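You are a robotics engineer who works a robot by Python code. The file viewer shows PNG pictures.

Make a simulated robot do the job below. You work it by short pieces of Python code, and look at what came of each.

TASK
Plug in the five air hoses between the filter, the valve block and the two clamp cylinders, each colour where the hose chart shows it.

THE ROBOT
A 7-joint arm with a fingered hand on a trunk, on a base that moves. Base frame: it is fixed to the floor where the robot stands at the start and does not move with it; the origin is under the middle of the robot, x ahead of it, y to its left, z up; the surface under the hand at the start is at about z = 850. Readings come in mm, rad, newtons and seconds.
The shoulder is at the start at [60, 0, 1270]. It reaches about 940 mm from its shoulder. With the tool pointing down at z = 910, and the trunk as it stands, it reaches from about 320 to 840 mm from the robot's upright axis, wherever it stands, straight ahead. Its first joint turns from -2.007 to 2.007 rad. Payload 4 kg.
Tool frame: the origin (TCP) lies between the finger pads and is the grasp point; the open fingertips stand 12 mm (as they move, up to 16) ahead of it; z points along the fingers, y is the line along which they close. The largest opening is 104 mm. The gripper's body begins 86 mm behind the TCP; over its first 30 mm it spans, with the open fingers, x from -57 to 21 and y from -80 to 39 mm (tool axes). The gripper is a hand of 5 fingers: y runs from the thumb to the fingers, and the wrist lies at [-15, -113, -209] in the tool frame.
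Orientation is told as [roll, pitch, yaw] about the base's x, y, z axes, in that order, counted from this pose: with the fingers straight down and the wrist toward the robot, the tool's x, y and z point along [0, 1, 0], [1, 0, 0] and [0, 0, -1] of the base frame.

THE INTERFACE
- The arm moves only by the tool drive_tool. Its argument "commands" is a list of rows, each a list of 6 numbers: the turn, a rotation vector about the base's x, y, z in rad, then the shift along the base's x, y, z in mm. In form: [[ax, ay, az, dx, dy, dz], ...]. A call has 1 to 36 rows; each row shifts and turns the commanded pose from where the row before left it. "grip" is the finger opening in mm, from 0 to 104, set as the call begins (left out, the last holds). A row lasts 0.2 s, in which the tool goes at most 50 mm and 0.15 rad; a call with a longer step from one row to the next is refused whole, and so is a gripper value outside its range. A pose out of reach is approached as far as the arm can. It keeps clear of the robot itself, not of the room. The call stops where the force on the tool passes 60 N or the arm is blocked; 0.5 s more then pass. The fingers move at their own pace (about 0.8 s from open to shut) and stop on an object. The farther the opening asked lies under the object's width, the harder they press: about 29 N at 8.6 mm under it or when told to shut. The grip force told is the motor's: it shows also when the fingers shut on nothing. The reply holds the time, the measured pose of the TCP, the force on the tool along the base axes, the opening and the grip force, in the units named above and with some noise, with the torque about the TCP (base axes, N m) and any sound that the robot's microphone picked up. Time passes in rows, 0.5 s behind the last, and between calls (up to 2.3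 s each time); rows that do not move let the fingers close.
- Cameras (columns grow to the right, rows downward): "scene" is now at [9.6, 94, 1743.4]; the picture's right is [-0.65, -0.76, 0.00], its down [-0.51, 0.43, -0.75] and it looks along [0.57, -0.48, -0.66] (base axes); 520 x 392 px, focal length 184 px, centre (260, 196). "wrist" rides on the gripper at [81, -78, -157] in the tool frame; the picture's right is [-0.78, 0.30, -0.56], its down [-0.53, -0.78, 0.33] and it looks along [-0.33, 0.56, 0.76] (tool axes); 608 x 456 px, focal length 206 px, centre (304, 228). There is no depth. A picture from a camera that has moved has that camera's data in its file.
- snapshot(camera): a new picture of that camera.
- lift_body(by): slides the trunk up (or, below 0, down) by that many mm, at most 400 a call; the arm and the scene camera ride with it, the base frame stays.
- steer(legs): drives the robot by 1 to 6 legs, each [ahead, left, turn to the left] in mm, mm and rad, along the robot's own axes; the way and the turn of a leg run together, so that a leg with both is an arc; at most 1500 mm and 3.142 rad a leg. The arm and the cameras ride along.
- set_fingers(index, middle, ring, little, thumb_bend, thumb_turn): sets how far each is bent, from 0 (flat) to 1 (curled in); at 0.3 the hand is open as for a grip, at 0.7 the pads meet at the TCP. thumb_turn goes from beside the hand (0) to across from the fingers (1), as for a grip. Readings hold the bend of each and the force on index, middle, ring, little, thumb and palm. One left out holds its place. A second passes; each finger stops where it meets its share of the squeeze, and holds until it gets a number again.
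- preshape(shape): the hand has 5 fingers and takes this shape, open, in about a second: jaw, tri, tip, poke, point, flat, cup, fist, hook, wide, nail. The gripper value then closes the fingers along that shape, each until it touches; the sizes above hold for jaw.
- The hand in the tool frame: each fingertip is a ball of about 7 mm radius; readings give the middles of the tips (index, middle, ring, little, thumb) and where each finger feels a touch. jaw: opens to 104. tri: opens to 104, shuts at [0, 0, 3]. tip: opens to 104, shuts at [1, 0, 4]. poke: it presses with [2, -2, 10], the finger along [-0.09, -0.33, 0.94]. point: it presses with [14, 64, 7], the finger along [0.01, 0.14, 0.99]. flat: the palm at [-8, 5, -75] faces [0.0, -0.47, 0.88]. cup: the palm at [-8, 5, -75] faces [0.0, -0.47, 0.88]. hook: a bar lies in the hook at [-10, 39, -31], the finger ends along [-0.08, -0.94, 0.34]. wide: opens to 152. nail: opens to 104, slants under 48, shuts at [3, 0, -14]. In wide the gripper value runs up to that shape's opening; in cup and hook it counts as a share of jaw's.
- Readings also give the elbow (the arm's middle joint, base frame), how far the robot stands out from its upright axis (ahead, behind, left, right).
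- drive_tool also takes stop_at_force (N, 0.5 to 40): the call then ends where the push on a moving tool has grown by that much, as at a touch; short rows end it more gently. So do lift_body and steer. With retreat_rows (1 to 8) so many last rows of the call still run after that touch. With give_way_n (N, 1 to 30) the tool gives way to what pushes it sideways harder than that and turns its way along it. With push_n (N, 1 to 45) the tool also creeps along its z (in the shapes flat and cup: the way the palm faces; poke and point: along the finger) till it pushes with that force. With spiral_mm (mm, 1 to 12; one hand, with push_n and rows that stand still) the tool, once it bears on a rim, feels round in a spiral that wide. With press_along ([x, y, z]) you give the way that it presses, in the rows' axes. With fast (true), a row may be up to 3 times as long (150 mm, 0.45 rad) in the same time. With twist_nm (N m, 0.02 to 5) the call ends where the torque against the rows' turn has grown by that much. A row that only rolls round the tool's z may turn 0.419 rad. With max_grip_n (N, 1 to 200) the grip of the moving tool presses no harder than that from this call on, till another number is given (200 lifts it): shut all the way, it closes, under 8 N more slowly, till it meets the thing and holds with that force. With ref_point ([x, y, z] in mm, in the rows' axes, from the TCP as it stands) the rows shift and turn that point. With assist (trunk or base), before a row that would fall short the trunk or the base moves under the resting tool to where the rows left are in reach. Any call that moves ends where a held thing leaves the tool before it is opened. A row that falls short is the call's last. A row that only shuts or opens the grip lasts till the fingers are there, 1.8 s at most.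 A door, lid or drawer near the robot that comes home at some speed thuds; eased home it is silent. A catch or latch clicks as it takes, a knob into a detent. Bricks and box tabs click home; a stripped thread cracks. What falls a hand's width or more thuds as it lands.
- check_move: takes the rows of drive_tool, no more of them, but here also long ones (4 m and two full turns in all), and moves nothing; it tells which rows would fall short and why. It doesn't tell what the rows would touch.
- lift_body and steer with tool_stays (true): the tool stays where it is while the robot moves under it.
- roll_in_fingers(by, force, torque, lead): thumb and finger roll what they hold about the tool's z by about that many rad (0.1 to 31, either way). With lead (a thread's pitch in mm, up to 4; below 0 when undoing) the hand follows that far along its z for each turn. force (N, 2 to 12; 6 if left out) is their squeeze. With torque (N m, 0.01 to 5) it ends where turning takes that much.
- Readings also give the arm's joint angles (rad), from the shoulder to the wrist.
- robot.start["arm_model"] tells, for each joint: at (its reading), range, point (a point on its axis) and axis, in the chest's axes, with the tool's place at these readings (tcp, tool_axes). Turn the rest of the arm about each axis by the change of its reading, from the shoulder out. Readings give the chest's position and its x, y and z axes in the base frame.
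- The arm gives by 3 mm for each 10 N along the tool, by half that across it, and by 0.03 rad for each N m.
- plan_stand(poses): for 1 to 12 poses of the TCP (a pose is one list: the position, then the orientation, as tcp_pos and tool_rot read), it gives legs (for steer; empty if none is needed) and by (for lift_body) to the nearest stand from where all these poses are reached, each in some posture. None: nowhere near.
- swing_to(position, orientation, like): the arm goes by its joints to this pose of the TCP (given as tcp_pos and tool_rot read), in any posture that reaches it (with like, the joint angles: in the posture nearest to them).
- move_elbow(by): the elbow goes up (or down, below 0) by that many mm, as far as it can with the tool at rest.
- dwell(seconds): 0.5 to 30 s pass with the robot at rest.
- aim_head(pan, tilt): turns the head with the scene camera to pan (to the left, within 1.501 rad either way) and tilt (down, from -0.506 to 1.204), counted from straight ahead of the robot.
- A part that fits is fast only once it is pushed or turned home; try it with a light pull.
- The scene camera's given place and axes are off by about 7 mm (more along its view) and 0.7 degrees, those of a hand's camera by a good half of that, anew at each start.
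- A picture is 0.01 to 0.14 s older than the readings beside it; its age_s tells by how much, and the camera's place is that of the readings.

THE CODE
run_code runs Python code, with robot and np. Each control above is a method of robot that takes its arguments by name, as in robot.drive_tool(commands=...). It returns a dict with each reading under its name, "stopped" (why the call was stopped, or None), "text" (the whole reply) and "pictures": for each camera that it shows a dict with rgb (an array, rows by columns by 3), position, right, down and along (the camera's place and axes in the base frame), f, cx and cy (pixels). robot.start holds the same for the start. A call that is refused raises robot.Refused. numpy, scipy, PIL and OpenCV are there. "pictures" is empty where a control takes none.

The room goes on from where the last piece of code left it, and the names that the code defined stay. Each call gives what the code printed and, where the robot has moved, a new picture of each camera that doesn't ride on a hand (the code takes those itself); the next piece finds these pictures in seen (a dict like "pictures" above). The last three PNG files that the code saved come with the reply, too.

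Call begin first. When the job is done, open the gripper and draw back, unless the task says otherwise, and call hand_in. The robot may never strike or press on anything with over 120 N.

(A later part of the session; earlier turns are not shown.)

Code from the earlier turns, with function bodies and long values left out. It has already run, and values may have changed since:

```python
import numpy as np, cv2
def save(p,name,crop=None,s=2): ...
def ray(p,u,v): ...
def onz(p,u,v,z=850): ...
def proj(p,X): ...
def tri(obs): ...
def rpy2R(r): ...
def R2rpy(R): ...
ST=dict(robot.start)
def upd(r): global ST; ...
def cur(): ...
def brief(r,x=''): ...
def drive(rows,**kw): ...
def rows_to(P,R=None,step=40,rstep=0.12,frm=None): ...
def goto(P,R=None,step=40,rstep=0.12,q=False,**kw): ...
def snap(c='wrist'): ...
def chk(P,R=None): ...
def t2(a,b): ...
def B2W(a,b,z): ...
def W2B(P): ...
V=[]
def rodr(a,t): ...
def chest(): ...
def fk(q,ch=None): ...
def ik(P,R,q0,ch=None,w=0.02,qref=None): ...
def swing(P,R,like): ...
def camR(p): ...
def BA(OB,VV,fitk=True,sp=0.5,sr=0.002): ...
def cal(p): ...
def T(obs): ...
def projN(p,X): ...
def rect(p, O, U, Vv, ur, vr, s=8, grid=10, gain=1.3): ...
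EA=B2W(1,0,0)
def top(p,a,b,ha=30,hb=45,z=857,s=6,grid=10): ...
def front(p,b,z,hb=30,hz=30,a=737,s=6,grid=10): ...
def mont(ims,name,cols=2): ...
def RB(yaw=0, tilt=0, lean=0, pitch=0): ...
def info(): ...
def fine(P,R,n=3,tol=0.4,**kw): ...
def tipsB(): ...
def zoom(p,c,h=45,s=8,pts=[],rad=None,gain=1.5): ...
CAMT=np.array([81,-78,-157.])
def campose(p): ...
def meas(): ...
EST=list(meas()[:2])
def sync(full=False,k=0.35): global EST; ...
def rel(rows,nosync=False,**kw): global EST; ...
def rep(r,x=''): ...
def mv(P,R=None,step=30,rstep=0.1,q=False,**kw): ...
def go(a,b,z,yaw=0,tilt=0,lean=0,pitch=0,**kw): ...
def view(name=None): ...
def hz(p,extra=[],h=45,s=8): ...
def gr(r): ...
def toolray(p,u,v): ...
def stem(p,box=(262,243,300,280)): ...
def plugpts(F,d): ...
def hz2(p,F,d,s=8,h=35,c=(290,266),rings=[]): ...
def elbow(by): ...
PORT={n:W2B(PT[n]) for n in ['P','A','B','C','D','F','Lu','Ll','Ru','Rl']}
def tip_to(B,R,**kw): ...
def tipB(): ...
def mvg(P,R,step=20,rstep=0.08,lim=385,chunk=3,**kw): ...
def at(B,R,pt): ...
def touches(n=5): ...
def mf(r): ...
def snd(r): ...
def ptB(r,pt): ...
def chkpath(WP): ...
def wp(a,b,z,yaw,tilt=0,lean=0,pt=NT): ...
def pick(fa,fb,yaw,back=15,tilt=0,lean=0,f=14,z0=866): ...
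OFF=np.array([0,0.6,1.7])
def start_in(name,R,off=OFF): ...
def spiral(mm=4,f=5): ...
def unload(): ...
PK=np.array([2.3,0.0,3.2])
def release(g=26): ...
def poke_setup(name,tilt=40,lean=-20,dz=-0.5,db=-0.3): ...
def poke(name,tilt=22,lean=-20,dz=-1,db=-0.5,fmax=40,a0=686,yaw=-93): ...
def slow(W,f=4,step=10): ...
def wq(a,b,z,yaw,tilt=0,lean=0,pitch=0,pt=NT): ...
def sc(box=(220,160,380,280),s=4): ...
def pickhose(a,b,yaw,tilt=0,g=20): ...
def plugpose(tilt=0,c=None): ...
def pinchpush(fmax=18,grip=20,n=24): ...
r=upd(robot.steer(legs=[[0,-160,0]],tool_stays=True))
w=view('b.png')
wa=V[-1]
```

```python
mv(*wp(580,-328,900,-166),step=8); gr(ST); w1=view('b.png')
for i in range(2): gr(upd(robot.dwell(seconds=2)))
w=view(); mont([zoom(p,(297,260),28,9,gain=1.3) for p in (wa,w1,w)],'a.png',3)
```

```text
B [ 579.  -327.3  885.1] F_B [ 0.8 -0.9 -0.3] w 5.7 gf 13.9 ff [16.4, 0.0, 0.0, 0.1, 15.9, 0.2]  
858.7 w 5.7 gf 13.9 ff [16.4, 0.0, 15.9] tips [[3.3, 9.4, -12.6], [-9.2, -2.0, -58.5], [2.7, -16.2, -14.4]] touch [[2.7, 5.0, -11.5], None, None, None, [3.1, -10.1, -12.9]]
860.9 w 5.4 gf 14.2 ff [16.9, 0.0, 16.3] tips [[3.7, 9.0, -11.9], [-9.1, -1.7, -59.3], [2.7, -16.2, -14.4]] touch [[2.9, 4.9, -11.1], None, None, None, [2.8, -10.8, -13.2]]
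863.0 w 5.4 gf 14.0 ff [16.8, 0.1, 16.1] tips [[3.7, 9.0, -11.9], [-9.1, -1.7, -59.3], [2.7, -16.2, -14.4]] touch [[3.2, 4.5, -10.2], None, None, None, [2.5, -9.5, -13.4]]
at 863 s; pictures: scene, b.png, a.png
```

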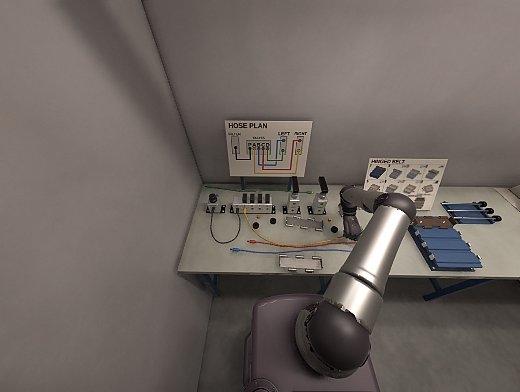

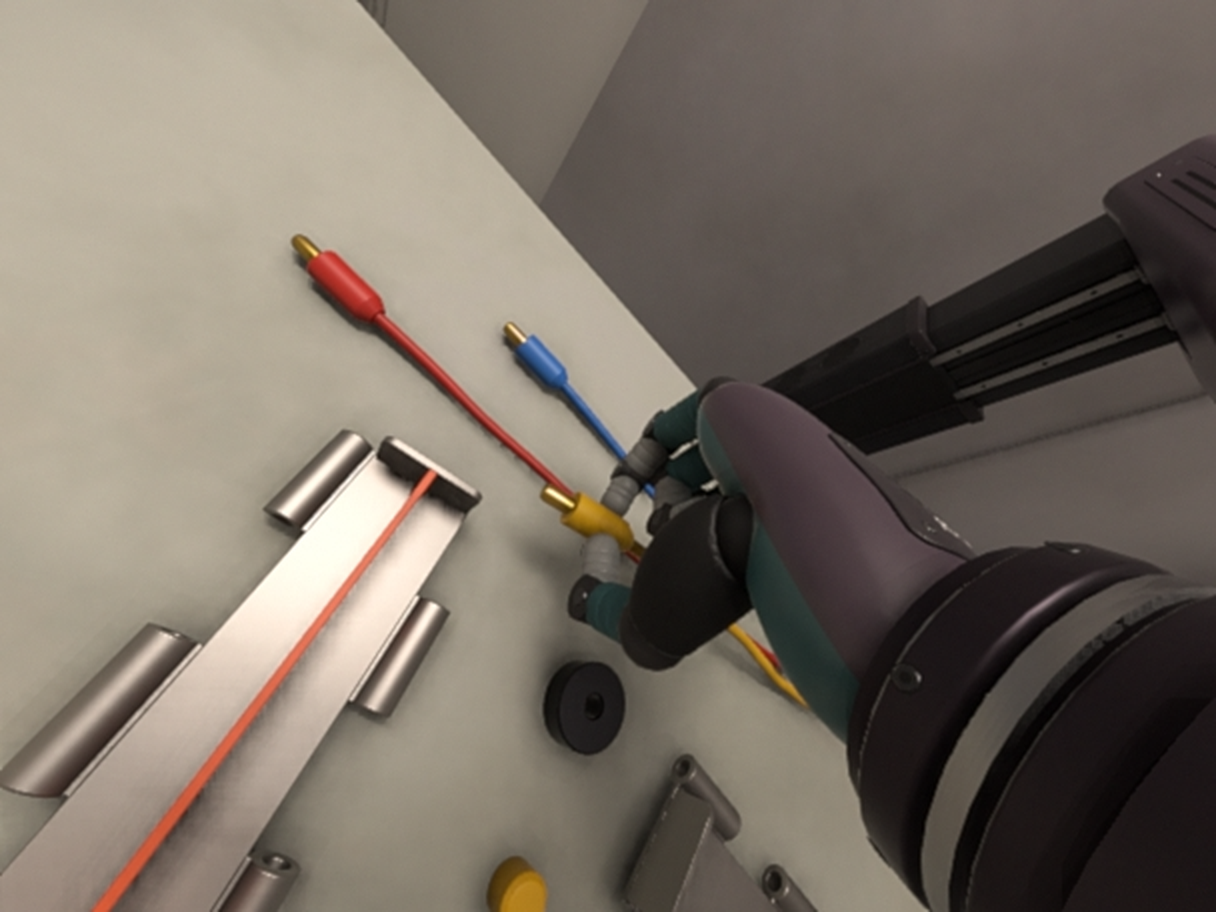

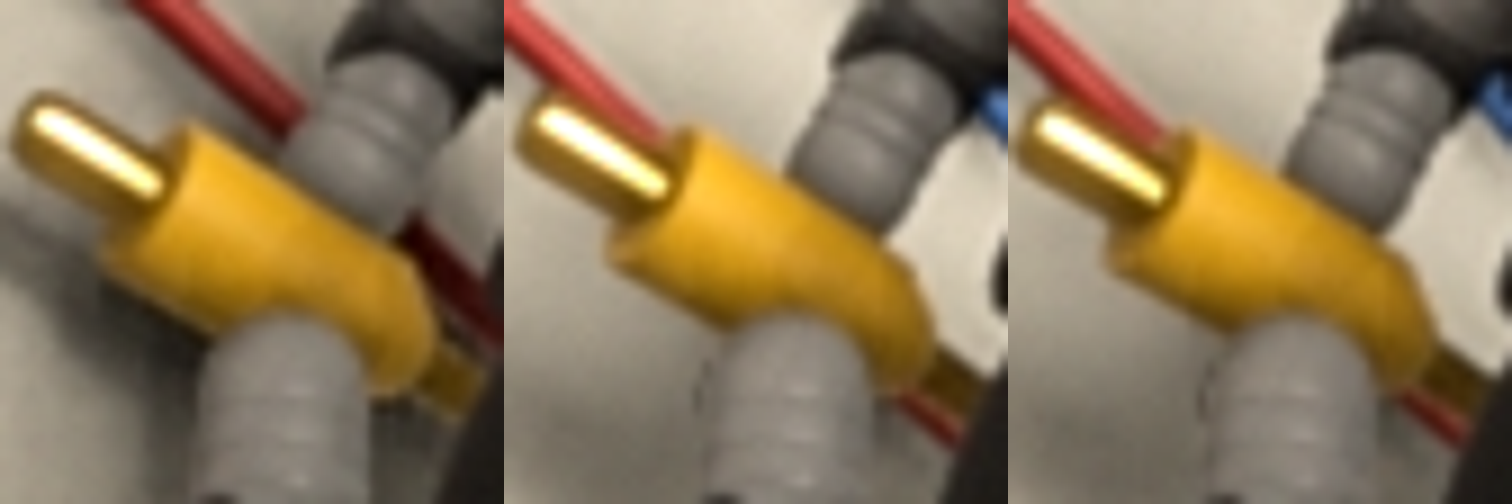

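```python
mv(*wp(575,-260,915,-155),step=8); gr(ST)
mv(*wp(580,-160,900,-135),step=8); gr(ST); view('b.png')
w=V[-1]; top(w,580,-120,110,150,z=856,s=4,grid=20).save('c.png')
```

```text
B [ 571.8 -258.1  900.7] F_B [-0.1 -0.6 -0.2] w 5.4 gf 14.1 ff [16.8, 0.0, 0.1, 0.0, 16.1, 0.1]  
865.6 w 5.4 gf 14.1 ff [16.8, 0.0, 16.1] tips [[3.7, 9.0, -11.9], [-9.1, -1.7, -59.3], [2.7, -16.2, -14.4]] touch [[2.9, 5.3, -10.5], None, None, None, [2.6, -11.0, -12.8]]
 B [ 576.8 -156.7  885.7] F_B [-0.4  0.3  0.3] w 5.4 gf 14.3 ff [16.8, 0.0, 0.0, 0.1, 16.0, 0.0]  
868.6 w 5.4 gf 14.3 ff [16.8, 0.0, 16.0] tips [[3.7, 9.0, -11.9], [-9.1, -1.7, -59.3], [2.7, -16.2, -14.4]] touch [[2.8, 5.7, -10.9], None, None, None, [3.3, -10.2, -13.1]]
at 869 s; pictures: scene, b.png, c.png
```

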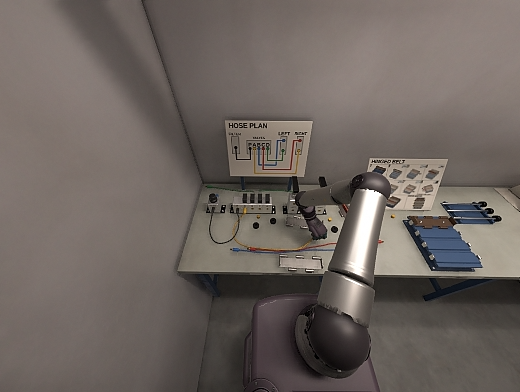

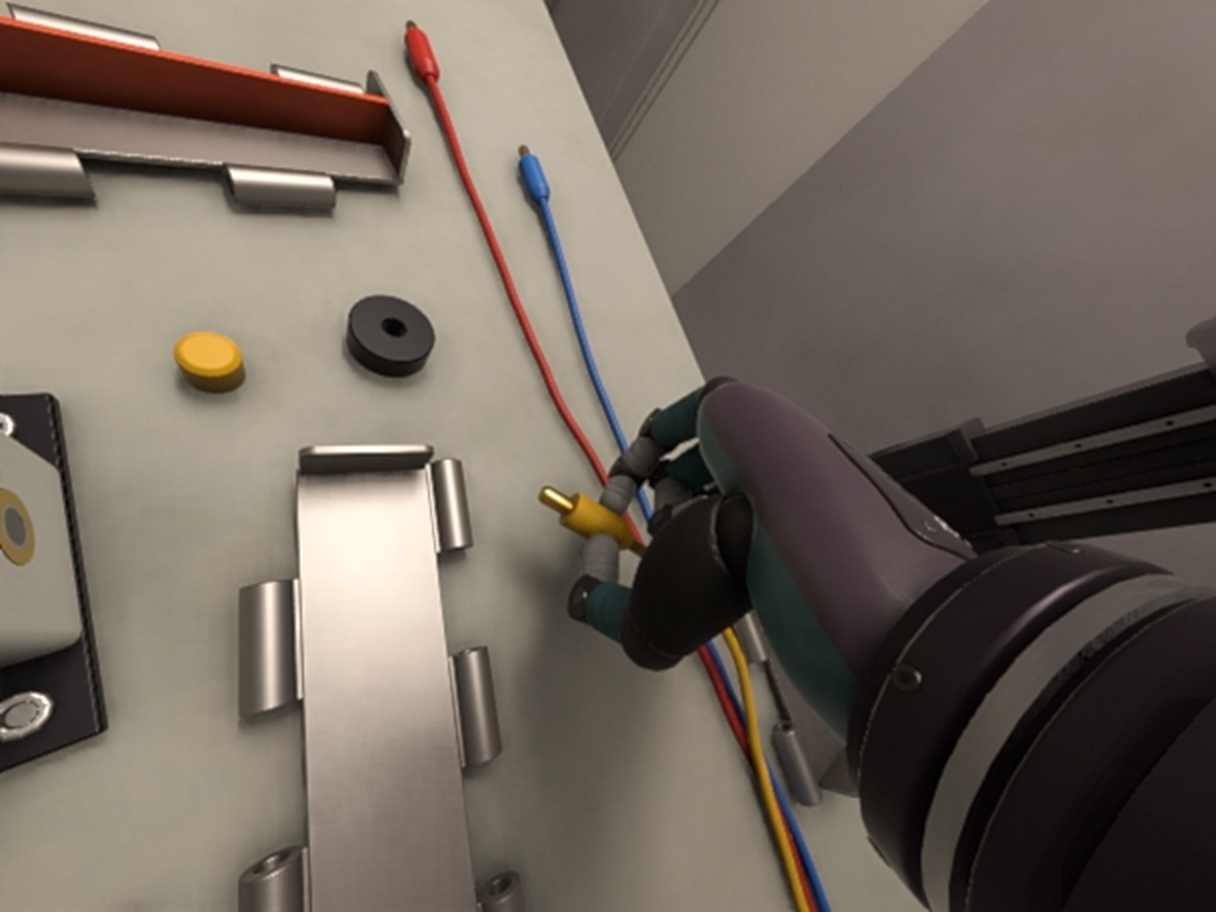

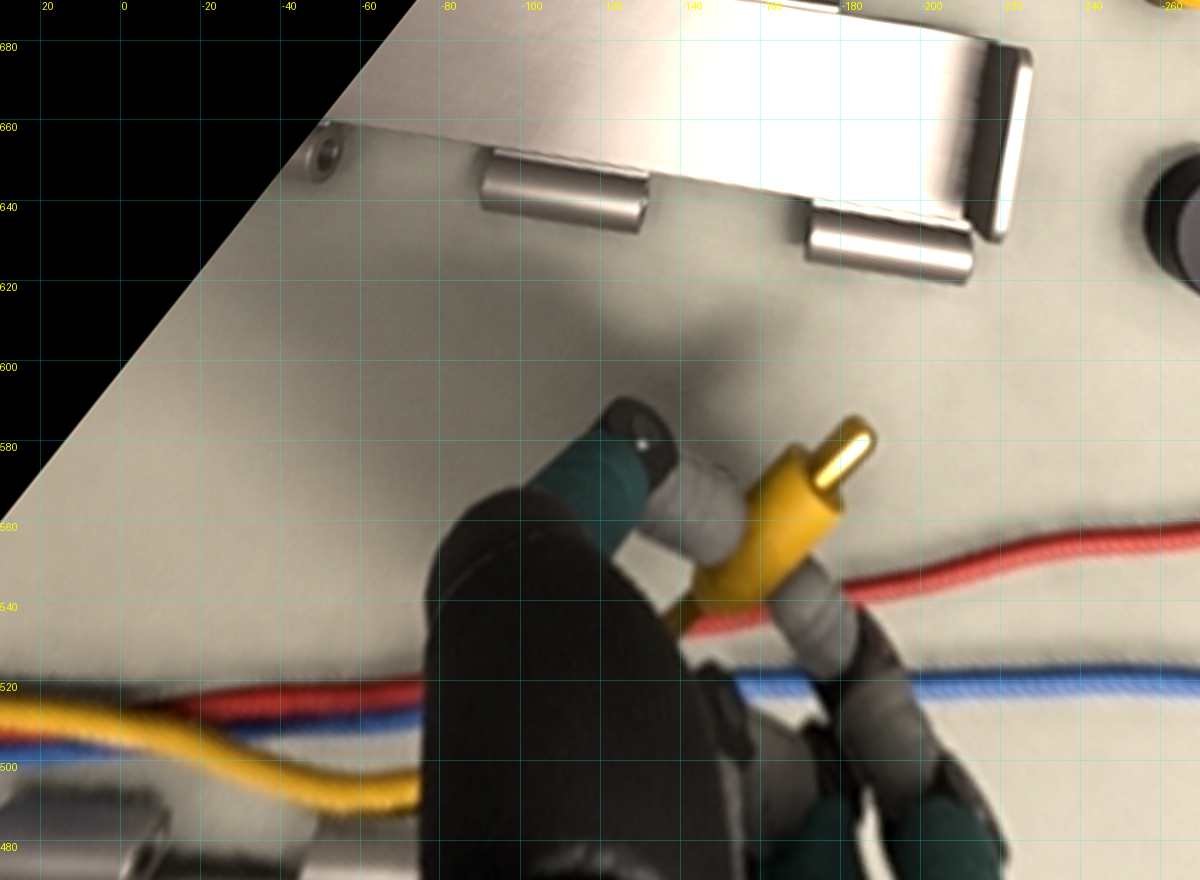

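```python
wb=V[-1]
mv(*wp(595,-200,925,-95),step=8,rstep=0.07); gr(ST)
slow(wq(690,-206,905,-90,0,0,2),f=3,step=6); gr(ST); info(); print('cam',W2B(EST[0]+EST[1]@CAMT))
w=view('b.png'); mont([zoom(p,(295,260),30,9,gain=1.3) for p in (wb,w)],'a.png',2)
```

```text
B [ 592.9 -199.4  909.7] F_B [ 0.2  0.6 -0.1] w 5.3 gf 13.7 ff [16.7, 0.1, 0.0, 0.1, 16.2, 0.1]  
871.4 w 5.3 gf 13.7 ff [16.7, 0.1, 16.2] tips [[3.7, 9.0, -11.9], [-9.1, -1.7, -59.3], [4.1, -15.8, -14.1]] touch [[4.0, 5.2, -12.3], None, None, None, [3.8, -9.6, -13.9]]
 B [ 688.  -206.6  889.2] F_B [-0.3 -0.2 -0.9] w 5.2 gf 13.6 ff [16.6, 0.1, 0.0, 0.1, 16.2, 0.0]  
875.8 w 5.2 gf 13.6 ff [16.6, 0.1, 16.2] tips [[3.7, 9.0, -11.9], [-9.1, -1.7, -59.3], [4.1, -15.8, -14.1]] touch [[4.1, 4.9, -12.0], None, None, None, [4.8, -10.5, -13.1]]
  B [ 687.99 -206.58  889.2 ] q [ 0.41  1.29  0.45  1.33  1.67 -1.03 -0.72] elbow [ 453. -164. 1371.] wrist [ 665.  -92. 1097.]
cam [ 763.01 -128.16 1049.63]
at 876 s; pictures: scene, b.png, a.png
```

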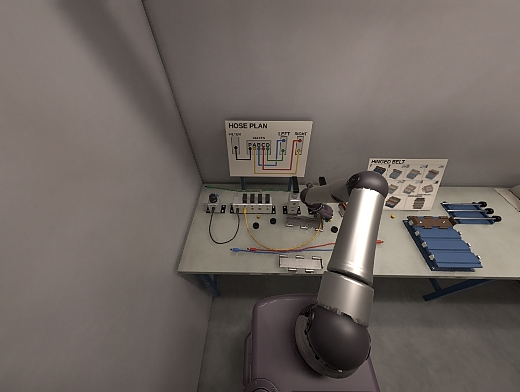

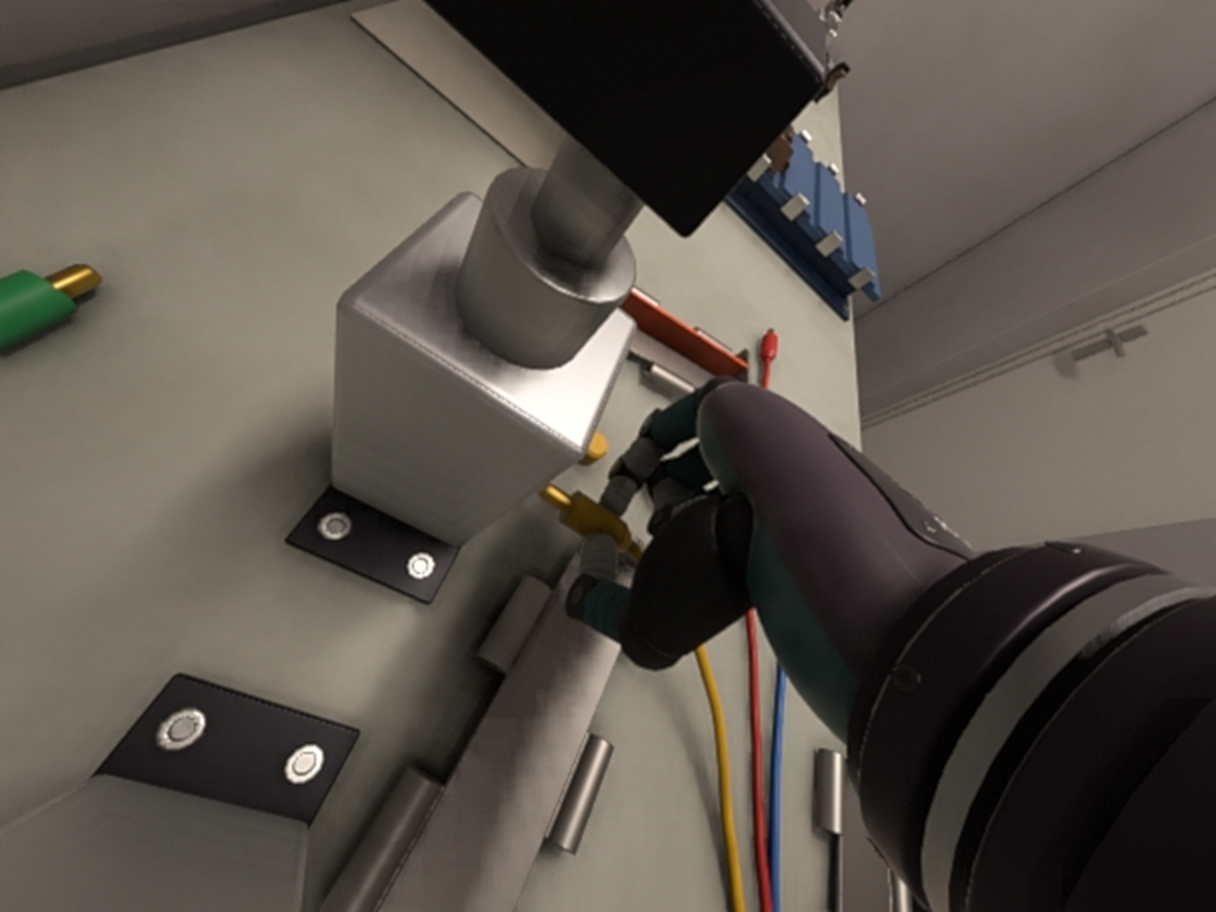

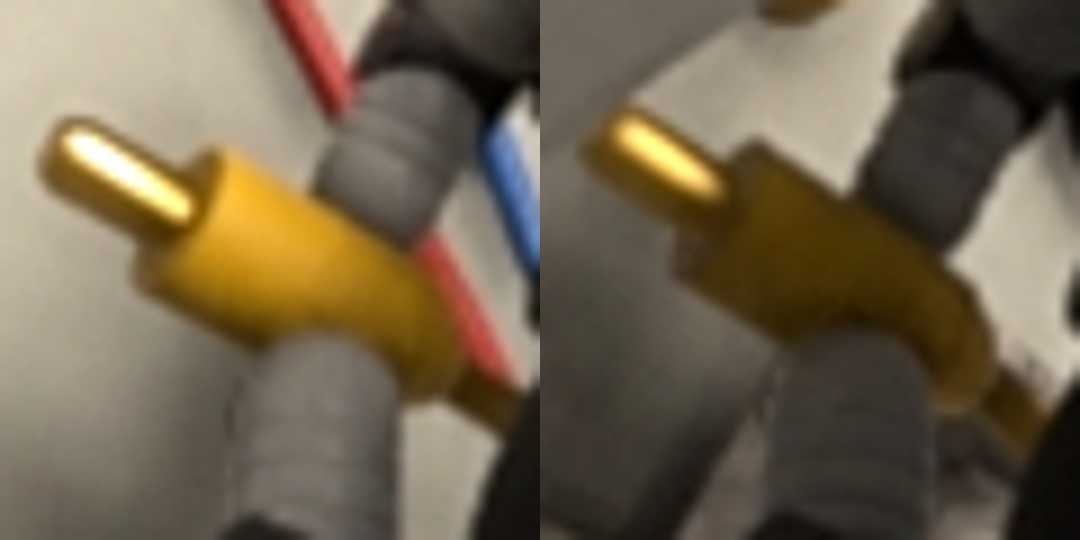

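```python
import inspect
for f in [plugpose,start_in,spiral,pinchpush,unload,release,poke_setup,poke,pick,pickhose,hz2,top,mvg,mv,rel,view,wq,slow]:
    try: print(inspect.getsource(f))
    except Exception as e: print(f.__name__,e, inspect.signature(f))
w=view('w')
```

```text
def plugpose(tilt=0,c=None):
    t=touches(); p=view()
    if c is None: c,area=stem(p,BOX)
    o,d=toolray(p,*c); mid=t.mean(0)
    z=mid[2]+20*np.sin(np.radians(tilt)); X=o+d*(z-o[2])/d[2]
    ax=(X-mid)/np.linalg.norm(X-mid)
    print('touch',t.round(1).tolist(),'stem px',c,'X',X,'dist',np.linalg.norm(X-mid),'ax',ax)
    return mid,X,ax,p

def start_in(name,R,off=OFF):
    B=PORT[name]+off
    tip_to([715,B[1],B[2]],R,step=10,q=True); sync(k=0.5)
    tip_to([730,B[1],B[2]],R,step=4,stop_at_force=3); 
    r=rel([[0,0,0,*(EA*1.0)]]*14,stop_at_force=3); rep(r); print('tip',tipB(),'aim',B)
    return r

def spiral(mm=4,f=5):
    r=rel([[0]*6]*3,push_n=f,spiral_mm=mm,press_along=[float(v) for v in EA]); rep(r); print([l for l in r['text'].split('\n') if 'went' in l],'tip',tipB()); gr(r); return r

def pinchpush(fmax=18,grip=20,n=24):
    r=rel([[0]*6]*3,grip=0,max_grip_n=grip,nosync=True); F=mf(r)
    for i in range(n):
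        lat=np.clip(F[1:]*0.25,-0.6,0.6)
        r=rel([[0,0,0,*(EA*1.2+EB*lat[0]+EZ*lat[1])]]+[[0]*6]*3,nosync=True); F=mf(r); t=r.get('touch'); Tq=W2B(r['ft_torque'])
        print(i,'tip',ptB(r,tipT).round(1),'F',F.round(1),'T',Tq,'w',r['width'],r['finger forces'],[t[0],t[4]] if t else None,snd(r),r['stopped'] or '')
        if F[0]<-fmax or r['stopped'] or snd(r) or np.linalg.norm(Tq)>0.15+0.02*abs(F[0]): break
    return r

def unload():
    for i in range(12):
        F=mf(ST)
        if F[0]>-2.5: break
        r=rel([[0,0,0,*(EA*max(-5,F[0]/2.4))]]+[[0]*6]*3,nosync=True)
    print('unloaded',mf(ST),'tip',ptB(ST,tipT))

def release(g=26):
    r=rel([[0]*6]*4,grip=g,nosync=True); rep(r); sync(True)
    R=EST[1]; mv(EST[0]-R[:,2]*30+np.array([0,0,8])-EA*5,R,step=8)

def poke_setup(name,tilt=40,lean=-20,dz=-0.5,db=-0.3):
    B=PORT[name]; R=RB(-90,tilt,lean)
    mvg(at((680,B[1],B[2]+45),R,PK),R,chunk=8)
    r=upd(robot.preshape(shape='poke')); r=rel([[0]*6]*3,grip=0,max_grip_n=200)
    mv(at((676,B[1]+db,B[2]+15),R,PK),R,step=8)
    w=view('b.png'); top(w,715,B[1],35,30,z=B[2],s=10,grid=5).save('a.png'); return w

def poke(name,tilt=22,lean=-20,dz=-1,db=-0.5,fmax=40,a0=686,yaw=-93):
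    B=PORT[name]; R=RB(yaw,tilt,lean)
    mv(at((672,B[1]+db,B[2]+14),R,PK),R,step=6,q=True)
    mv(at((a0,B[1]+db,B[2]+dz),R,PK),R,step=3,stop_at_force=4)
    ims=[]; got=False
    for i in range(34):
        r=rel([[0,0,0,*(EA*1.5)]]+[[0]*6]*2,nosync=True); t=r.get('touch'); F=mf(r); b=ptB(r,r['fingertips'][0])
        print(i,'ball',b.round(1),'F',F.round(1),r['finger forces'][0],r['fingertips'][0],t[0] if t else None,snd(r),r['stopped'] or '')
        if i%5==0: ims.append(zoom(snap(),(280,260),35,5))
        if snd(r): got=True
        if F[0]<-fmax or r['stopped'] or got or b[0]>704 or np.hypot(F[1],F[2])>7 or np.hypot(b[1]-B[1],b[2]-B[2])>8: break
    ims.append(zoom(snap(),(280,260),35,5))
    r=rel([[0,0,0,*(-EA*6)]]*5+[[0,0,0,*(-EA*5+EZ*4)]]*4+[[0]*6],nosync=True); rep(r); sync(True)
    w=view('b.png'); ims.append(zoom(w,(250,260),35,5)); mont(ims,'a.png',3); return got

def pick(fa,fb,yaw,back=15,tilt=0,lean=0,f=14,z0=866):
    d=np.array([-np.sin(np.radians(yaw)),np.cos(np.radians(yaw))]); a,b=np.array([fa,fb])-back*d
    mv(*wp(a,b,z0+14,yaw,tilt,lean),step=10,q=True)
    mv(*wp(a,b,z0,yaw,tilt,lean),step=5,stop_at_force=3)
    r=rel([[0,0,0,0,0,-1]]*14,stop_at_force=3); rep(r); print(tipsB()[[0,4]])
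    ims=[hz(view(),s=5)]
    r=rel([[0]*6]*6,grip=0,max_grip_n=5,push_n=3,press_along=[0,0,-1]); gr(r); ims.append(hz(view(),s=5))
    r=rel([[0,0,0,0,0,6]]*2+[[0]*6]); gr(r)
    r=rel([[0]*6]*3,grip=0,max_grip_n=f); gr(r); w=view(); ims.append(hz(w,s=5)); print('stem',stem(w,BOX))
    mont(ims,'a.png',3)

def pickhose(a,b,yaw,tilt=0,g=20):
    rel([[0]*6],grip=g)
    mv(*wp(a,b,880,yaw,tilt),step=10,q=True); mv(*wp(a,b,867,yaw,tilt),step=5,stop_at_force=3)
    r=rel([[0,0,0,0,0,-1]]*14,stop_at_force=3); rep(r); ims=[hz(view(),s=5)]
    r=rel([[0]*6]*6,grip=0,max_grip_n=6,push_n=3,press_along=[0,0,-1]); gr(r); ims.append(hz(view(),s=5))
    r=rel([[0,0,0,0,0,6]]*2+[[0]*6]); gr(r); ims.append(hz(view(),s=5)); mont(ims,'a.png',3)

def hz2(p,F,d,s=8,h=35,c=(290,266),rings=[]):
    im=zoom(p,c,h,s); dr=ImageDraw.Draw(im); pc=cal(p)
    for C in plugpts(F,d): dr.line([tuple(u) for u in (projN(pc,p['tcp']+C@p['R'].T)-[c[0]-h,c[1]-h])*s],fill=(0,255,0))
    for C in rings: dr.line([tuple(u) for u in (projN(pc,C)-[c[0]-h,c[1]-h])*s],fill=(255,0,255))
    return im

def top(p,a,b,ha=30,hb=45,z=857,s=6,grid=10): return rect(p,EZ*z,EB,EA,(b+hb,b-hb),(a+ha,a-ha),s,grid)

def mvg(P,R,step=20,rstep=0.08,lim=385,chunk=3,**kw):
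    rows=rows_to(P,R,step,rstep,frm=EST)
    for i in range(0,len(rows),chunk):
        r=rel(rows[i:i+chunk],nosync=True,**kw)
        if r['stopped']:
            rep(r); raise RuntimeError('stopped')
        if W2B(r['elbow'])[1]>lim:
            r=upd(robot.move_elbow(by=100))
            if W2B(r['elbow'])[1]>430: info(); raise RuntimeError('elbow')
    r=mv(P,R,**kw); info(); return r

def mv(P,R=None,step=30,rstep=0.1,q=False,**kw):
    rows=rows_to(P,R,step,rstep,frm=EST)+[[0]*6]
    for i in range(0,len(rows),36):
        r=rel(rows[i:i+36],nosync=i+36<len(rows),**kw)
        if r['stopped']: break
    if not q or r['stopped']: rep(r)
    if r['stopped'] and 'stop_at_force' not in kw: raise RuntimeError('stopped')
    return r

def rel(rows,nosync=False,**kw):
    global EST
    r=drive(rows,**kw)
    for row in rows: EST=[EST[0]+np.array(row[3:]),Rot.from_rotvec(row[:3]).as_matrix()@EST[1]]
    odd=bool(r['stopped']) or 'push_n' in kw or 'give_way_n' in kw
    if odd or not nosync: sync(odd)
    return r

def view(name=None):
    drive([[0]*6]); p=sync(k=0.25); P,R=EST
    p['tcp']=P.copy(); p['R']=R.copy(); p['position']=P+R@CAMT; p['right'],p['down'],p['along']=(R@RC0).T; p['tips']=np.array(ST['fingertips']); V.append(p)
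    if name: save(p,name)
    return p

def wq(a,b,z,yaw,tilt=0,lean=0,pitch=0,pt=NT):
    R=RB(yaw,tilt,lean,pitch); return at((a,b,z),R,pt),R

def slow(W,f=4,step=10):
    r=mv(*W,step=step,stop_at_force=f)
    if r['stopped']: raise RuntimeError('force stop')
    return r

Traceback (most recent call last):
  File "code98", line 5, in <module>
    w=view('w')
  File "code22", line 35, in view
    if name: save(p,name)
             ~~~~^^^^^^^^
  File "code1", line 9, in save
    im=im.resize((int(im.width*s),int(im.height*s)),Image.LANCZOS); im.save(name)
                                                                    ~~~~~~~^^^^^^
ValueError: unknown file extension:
at 876 s; pictures: scene
```

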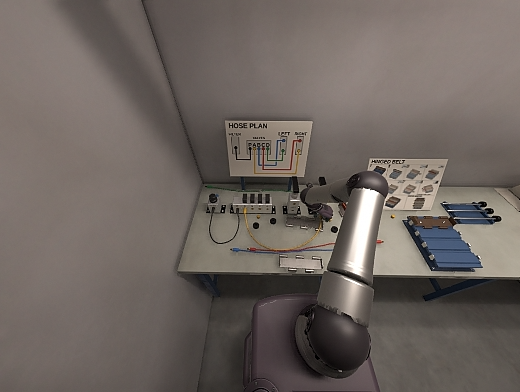

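```python
mid,X,ax,p=plugpose(0,(278.0,248.3)); tipT=X+7*ax
save(p,'b.png')
hz2(p,X-7*ax,ax,s=10,h=35,c=(285,256)).save('a.png')
print(tipT,tipB(),mf(ST),ST['width'])
```

```text
touch [[4.0, 5.0, -12.0], [3.9, -10.0, -12.9]] stem px (278.0, 248.3) X [ 30.75  -3.23 -12.42] dist 26.825298671737904 ax [ 1.   -0.03  0.  ]
[ 37.75  -3.42 -12.42] [ 725.18 -202.68  903.27] [ 0.39 -0.09  0.09] 5.2
at 878 s; pictures: scene, b.png, a.png
```

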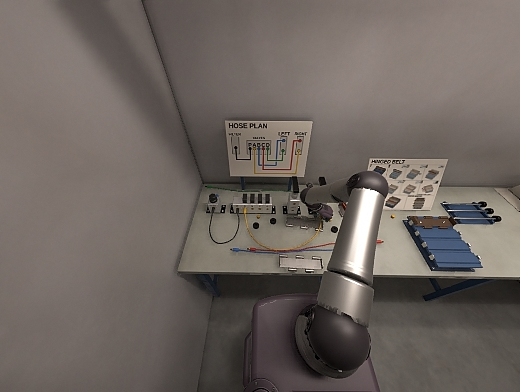

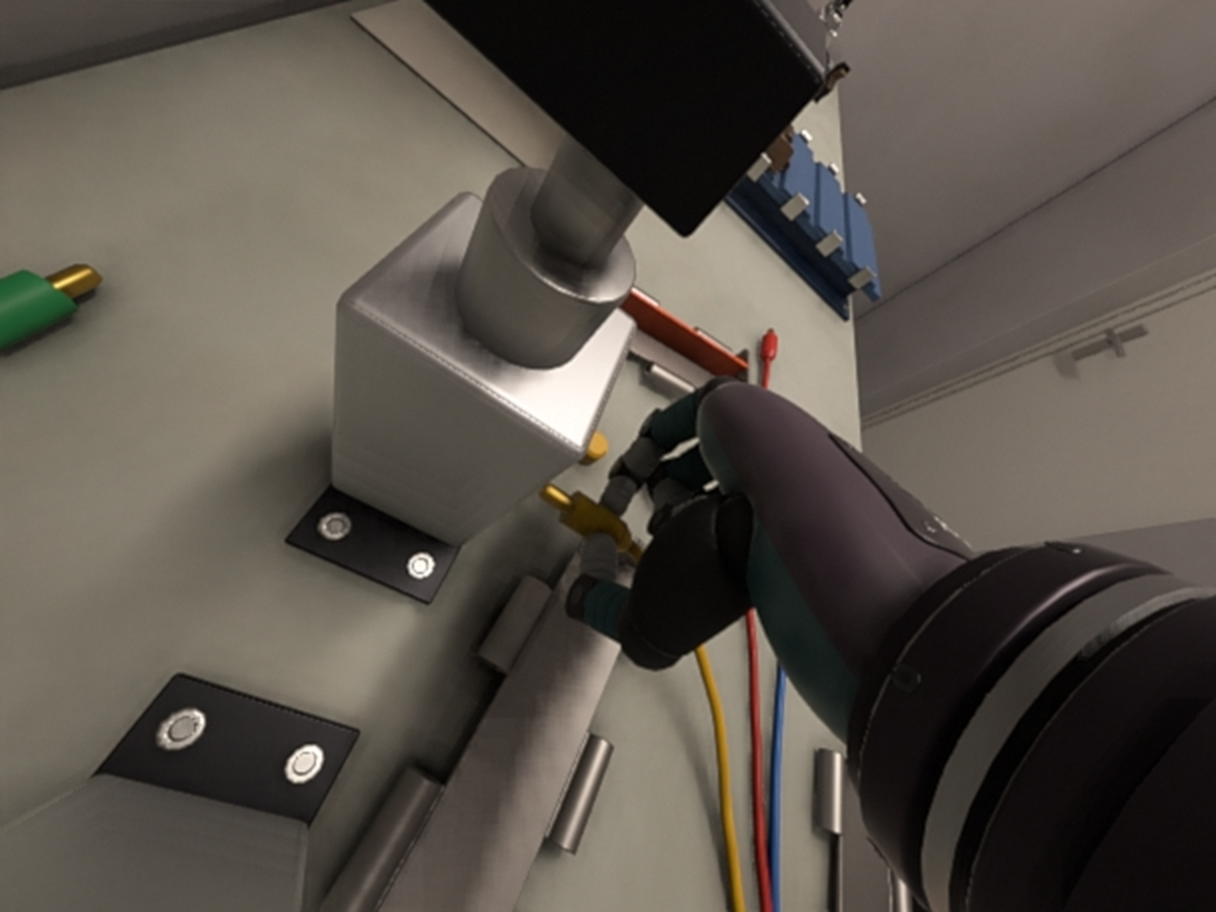

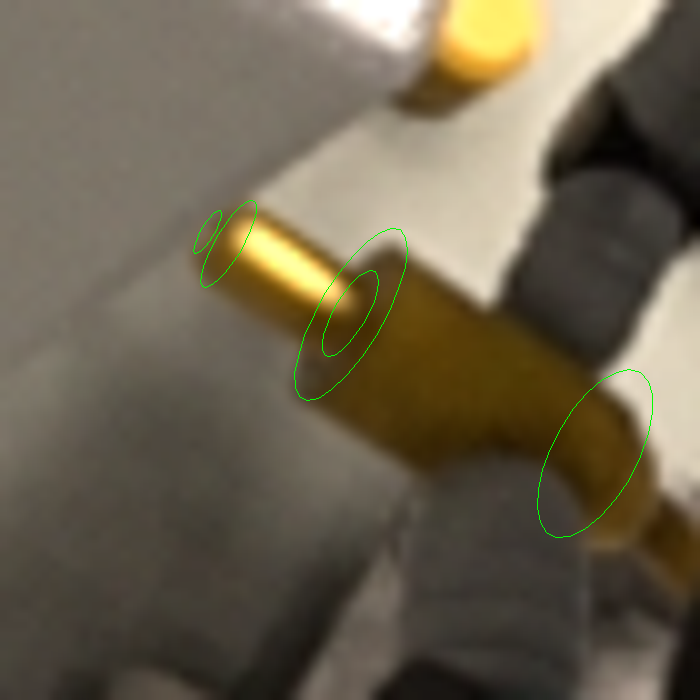

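```python
def start_in(name,R,off=OFF,a0=715):
    B=PORT[name]+off
    r=tip_to([a0,B[1],B[2]],R,step=5,q=True,stop_at_force=4)
    if r['stopped']: raise RuntimeError('touch')
    sync(k=0.5)
    tip_to([730,B[1],B[2]],R,step=4,stop_at_force=3)
    r=rel([[0,0,0,*(EA*1.0)]]*14,stop_at_force=3); rep(r); print('tip',tipB(),'aim',B)
    return r
print(OFF)
r=start_in('Rl',RB(-90,0,0,2),np.array([0,0.6,1.2]),a0=724); gr(r)
w=view('b.png'); hz(w,s=8).save('a.png')
```

```text
[0.  0.6 1.7]
 B [ 692.9 -208.8  877.6] F_B [0.1 0.  0.4] w 5.3 gf 13.9 ff [17.8, 0.1, 0.1, 0.1, 17.2, 0.0]  
 B [ 700.1 -208.7  877.1] F_B [-1.   0.1 -0.1] w 5.3 gf 14.3 ff [17.8, 0.0, 0.0, 0.0, 17.3, 0.0] STOP: stopped in row 11: the force on the tool changed by as much as was asked; the commanded pose now lies on the row's line, as far along as the tool got 
tip [ 737.81 -205.8   890.87] aim [ 736.28 -205.51  890.59]
883.0 w 5.3 gf 14.3 ff [17.8, 0.0, 17.3] tips [[2.7, 9.4, -12.7], [-9.1, -1.7, -59.3], [3.6, -15.1, -14.4]] touch [[3.1, 4.7, -11.6], None, None, None, [3.2, -10.2, -13.2]]
at 883 s; pictures: scene, b.png, a.png
```

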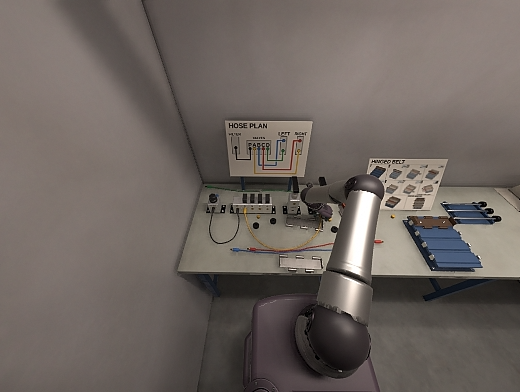

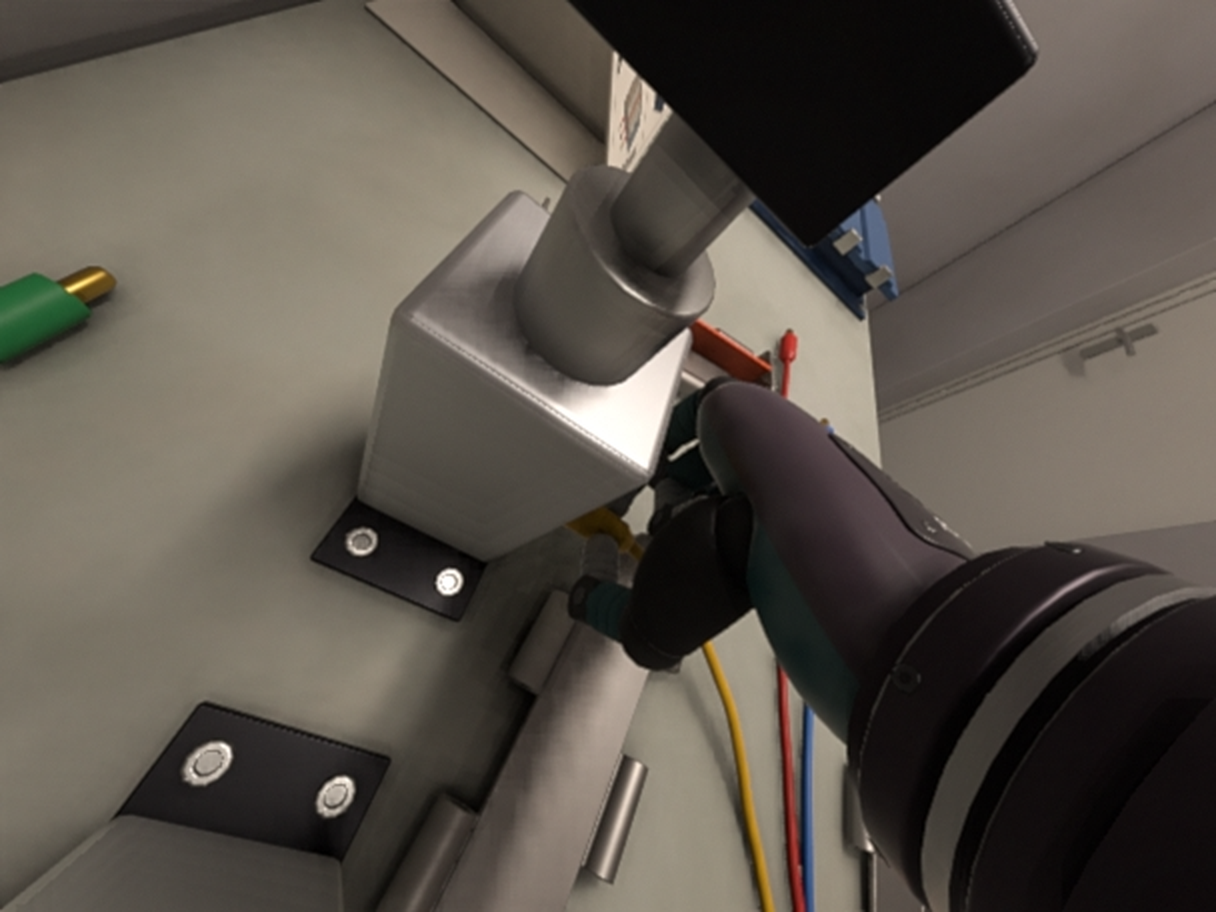

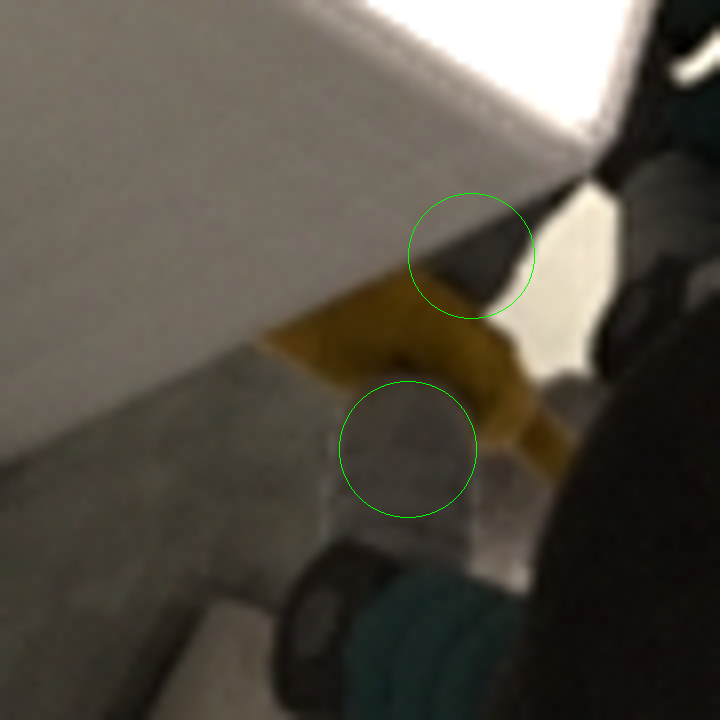

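```python
r=spiral(5,5); print(r['text'])
```

```text
B [ 705.5 -209.7  875.5] F_B [-2.   0.4  0.6] w 5.3 gf 13.8 ff [18.1, 0.1, 0.1, 0.0, 18.0, 0.1] STOP: stopped in row 3: it sank and bears again, or is held from two sides; the commanded pose is now the measured one 
['the tool went since the first touch: [4.7, -1.5, -0.7]'] tip [ 742.52 -205.72  889.85]
889.4 w 5.3 gf 13.8 ff [18.1, 0.1, 18.0] tips [[2.7, 9.4, -12.7], [-9.1, -1.7, -59.3], [2.0, -15.2, -14.0]] touch [[2.8, 4.3, -10.9], None, None, None, [2.1, -10.6, -13.4]]
t: 889.4
tcp_pos: [647.0, -350.9, 875.5]
tool_rot: [0.051, -0.008, -1.761]
force: [-1.9, 0.8, 0.6]
mean force: [-2.76, 0.92, 0.29]
ft_torque: [0.01, -0.08, 0.01]
width: 5.3
grip_force: 13.8
shape: nail
bend: [0.74, 1.0, 1.0, 1.0, 0.5, 1.0]
finger forces: [18.1, 0.1, 0.1, 0.0, 18.0, 0.1]
fingertips: [[2.7, 9.4, -12.7], [-9.1, -1.7, -59.3], [-25.1, -5.0, -64.6], [-36.6, -6.2, -69.4], [2.0, -15.2, -14.0]]
touch: [[2.8, 4.3, -10.9], -, -, -, [2.1, -10.6, -13.4]]
joint angles: [0.396, 1.344, 0.445, 1.253, 1.658, -1.019, -0.744]
elbow: [417.9, -255.2, 1354.0]
joints allow a turn about the tool's z of: [1.396, -3.665]
the tool went since the first touch: [4.7, -1.5, -0.7]
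trunk travel left (down, up): [-854.0, 136.0]
robot x, y, heading: [76.5, -52.8, -0.199]
stands out: [650.0, 276.0, 276.0, 276.0]
chest position: [78.7, -51.5, 1273.7]
chest axes: [[0.9803, -0.1974, -0.0018], [0.1974, 0.9803, -0.0001], [0.0017, -0.0003, 1.0]]
head pan, tilt: [0.0, 0.852]
stopped in row 3: it sank and bears again, or is held from two sides; the commanded pose is now the measured one
at 889 s; pictures: scene
```

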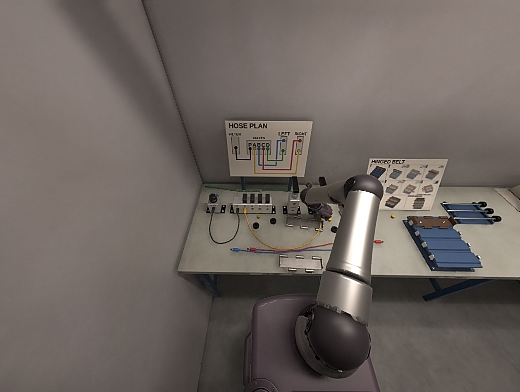

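```python
r=pinchpush(); unload(); w=view('b.png'); hz(w,s=8).save('a.png')
```

```text
0 tip [ 742.4 -206.2  889.5] F [-5.5  0.4  0.7] T [ 0.01 -0.06 -0.03] w 5.1 [21.8, 0.1, 0.0, 0.1, 22.3, 0.0] [[3.2, 5.7, -11.1], [1.9, -10.3, -12.3]] [] 
1 tip [ 742.7 -206.7  889.7] F [-6.8  0.4  0.7] T [-0.   -0.14  0.  ] w 5.1 [22.1, 0.1, 0.0, 0.0, 22.6, 0.0] [[3.1, 4.8, -10.0], [2.9, -9.1, -12.1]] [] 
2 tip [ 742.9 -206.9  890.5] F [-9.3  0.3  1.5] T [ 0.03 -0.17  0.05] w 5.4 [22.5, 0.0, 0.0, 0.0, 23.5, 0.1] [[1.8, 5.1, -10.8], [2.1, -9.5, -12.3]] [] 
3 tip [ 743.  -206.6  890.4] F [-9.3  1.1  1.2] T [-0.01 -0.14  0.04] w 5.4 [22.9, 0.1, 0.0, 0.1, 23.7, 0.0] [[1.8, 4.6, -10.7], [2.2, -9.1, -12.7]] [] 
4 tip [ 744.4 -206.8  889.8] F [-12.3   0.1   1.1] T [ 0.01 -0.18  0.08] w 5.4 [21.9, 0.0, 0.0, 0.0, 22.8, 0.0] [[2.0, 5.4, -10.7], [1.5, -9.8, -11.8]] [] 
5 tip [ 746.2 -205.2  891.9] F [-13.2   1.5   1.2] T [ 0.   -0.15  0.03] w 5.4 [20.7, 0.1, 0.0, 0.0, 23.1, 0.0] [[3.3, 5.1, -10.8], [2.7, -9.9, -11.9]] [] 
6 tip [ 746.6 -205.   892.3] F [-14.6   0.4   1.2] T [ 0.02 -0.18  0.01] w 5.4 [21.0, 0.0, 0.1, 0.0, 22.2, 0.1] [[2.4, 5.2, -12.5], [2.2, -9.5, -11.6]] [] 
7 tip [ 747.9 -204.9  891.5] F [-15.5   0.3   2.3] T [ 0.02 -0.2   0.09] w 5.4 [21.0, 0.0, 0.1, 0.1, 22.1, 0.0] [[3.3, 5.0, -12.2], [1.9, -9.9, -13.2]] [] 
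8 tip [ 749.6 -204.9  892.6] F [-15.3   0.4   1.8] T [-0.02 -0.17  0.03] w 5.4 [20.3, 0.0, 0.0, 0.0, 21.2, 0.0] [[2.7, 5.0, -11.8], [2.6, -10.3, -13.0]] [] 
9 tip [ 749.8 -205.1  892.6] F [-15.2   1.2   0.9] T [ 0.   -0.15  0.04] w 5.4 [20.1, 0.0, 0.1, 0.0, 21.7, 0.0] [[3.4, 4.5, -12.3], [2.9, -10.7, -13.3]] [] 
10 tip [ 749.5 -205.3  890.5] F [-17.    1.6   1.1] T [ 0.03 -0.19  0.02] w 5.1 [21.3, 0.1, 0.0, 0.0, 23.0, 0.0] [[2.5, 4.7, -11.0], [2.0, -9.0, -12.0]] [] 
11 tip [ 749.7 -205.3  890.6] F [-17.1   0.    0.6] T [ 0.02 -0.17 -0.04] w 5.1 [21.5, 0.0, 0.1, 0.0, 22.9, 0.1] [[2.6, 4.5, -10.9], [1.3, -9.6, -12.4]] [] 
12 tip [ 750.8 -206.   891.9] F [-18.8   0.2   0.9] T [ 0.01 -0.25 -0.02] w 5.1 [21.6, 0.0, 0.1, 0.1, 23.2, 0.1] [[2.6, 4.0, -11.6], [-0.2, -10.2, -12.4]] [] 
unloaded [ 0.68 -1.58 -1.47] tip [ 748.42 -203.94  894.44]
at 905 s; pictures: scene, b.png, a.png
```

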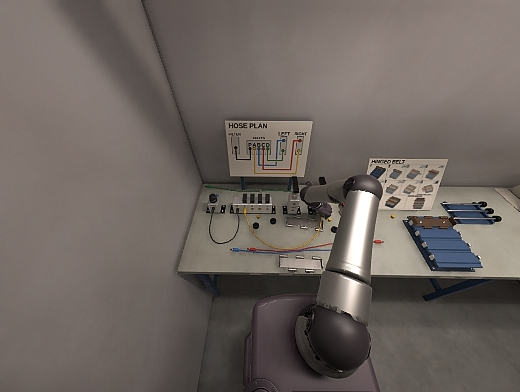

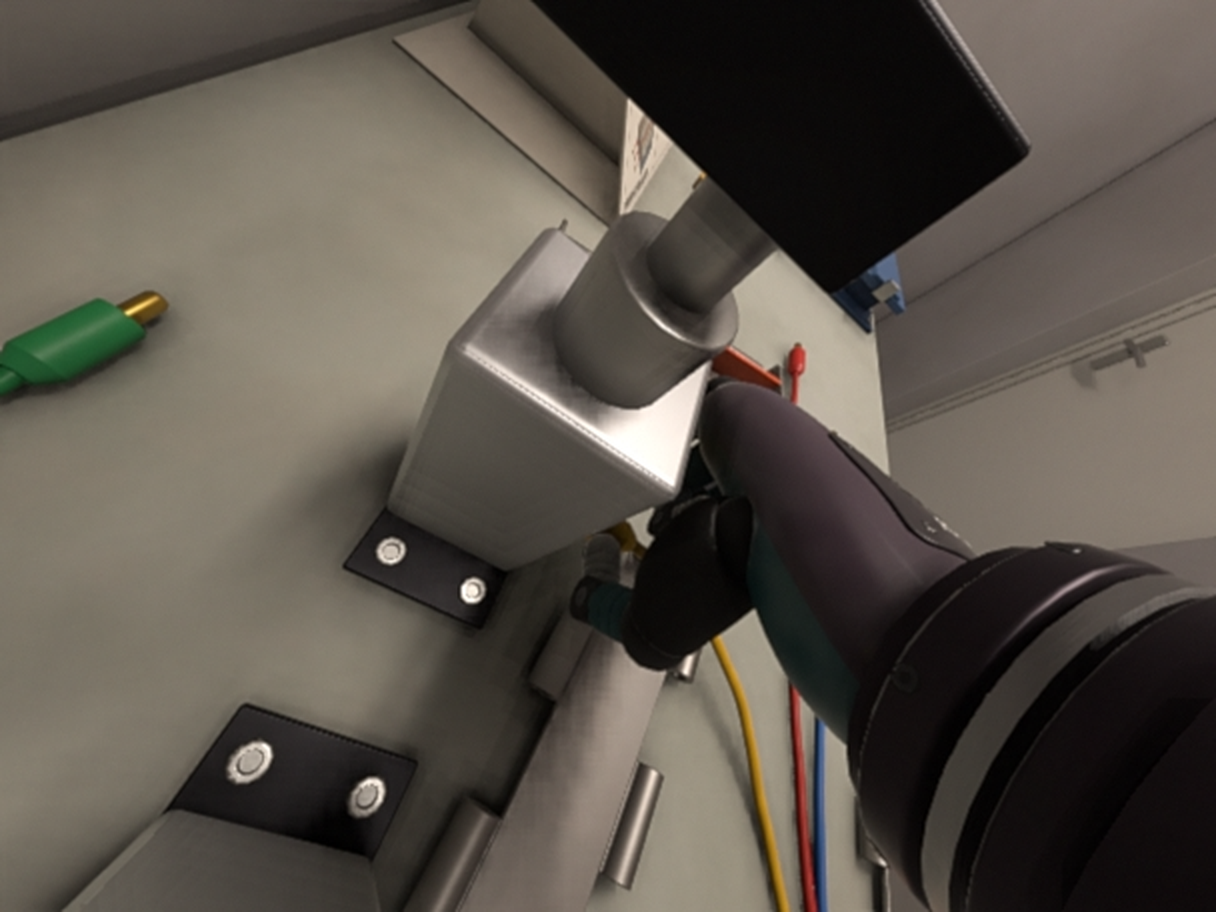

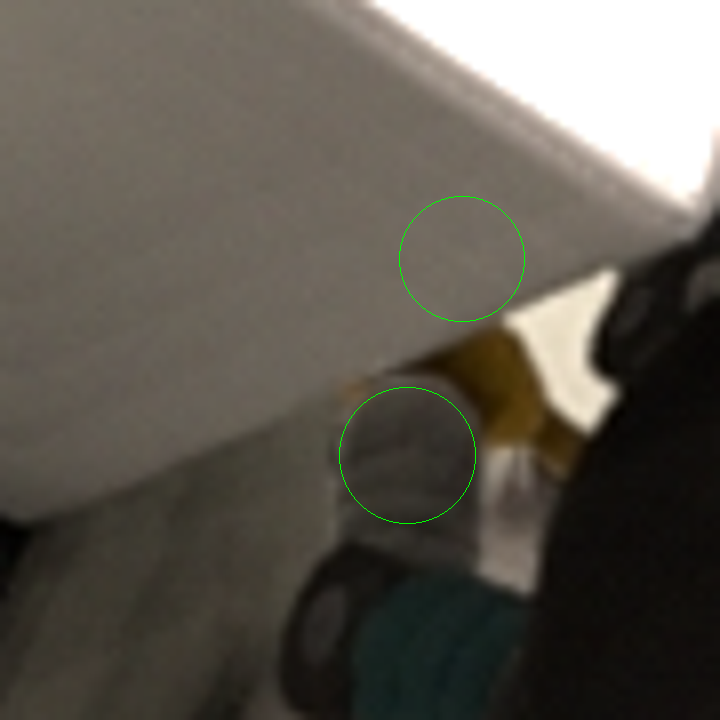

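```python
release(24)
R=EST[1]; mvg(*wq(660,-206,950,-90,0,0,2),step=10)
w=view('b.png')
for lean in (-20,-10,0):
  for yaw in (-93,):
    R=RB(yaw,22,lean); P=at((704,-206.6,888.4),R,PK); print(lean,'cam',W2B(P+R@CAMT),'wrist',W2B(P+R@np.array([-15,-113,-209.])), 'finger dir',W2B(R@np.array([-.09,-.33,.94])))
top(w,715,-206,45,40,z=889.4,s=8,grid=5).save('a.png')
```

```text
B [ 710.8 -207.6  880.6] F_B [ 0.3  0.7 -0.1] w 24.3 gf 0.0 ff [0.0, 0.0, 0.0, 0.1, 0.0, 0.1]  
 B [ 702.6 -207.3  918. ] F_B [-0.3  0.3  0.3] w 24.3 gf 0.1 ff [0.0, 0.1, 0.1, 0.0, 0.0, 0.1]  
 B [ 655.5 -207.2  935.4] F_B [ 0.1  0.2 -1.1] w 24.3 gf 0.1 ff [0.0, 0.0, 0.0, 0.0, 0.1, 0.0]  
  B [ 655.52 -207.2   935.4 ] q [ 0.46  1.14  0.47  1.52  1.68 -1.03 -0.68] elbow [ 432. -172. 1420.] wrist [ 633.  -94. 1145.]
-20 cam [ 717.59 -194.88 1082.36] wrist [ 610.75 -160.55 1105.84] finger dir [ 0.3   0.6  -0.74]
-10 cam [ 719.34 -161.44 1077.26] wrist [ 612.69 -123.46 1095.4 ] finger dir [ 0.29  0.47 -0.83]
0 cam [ 721.02 -129.39 1066.42] wrist [ 614.51  -88.76 1078.67] finger dir [ 0.29  0.32 -0.91]
at 912 s; pictures: scene, b.png, a.png
```

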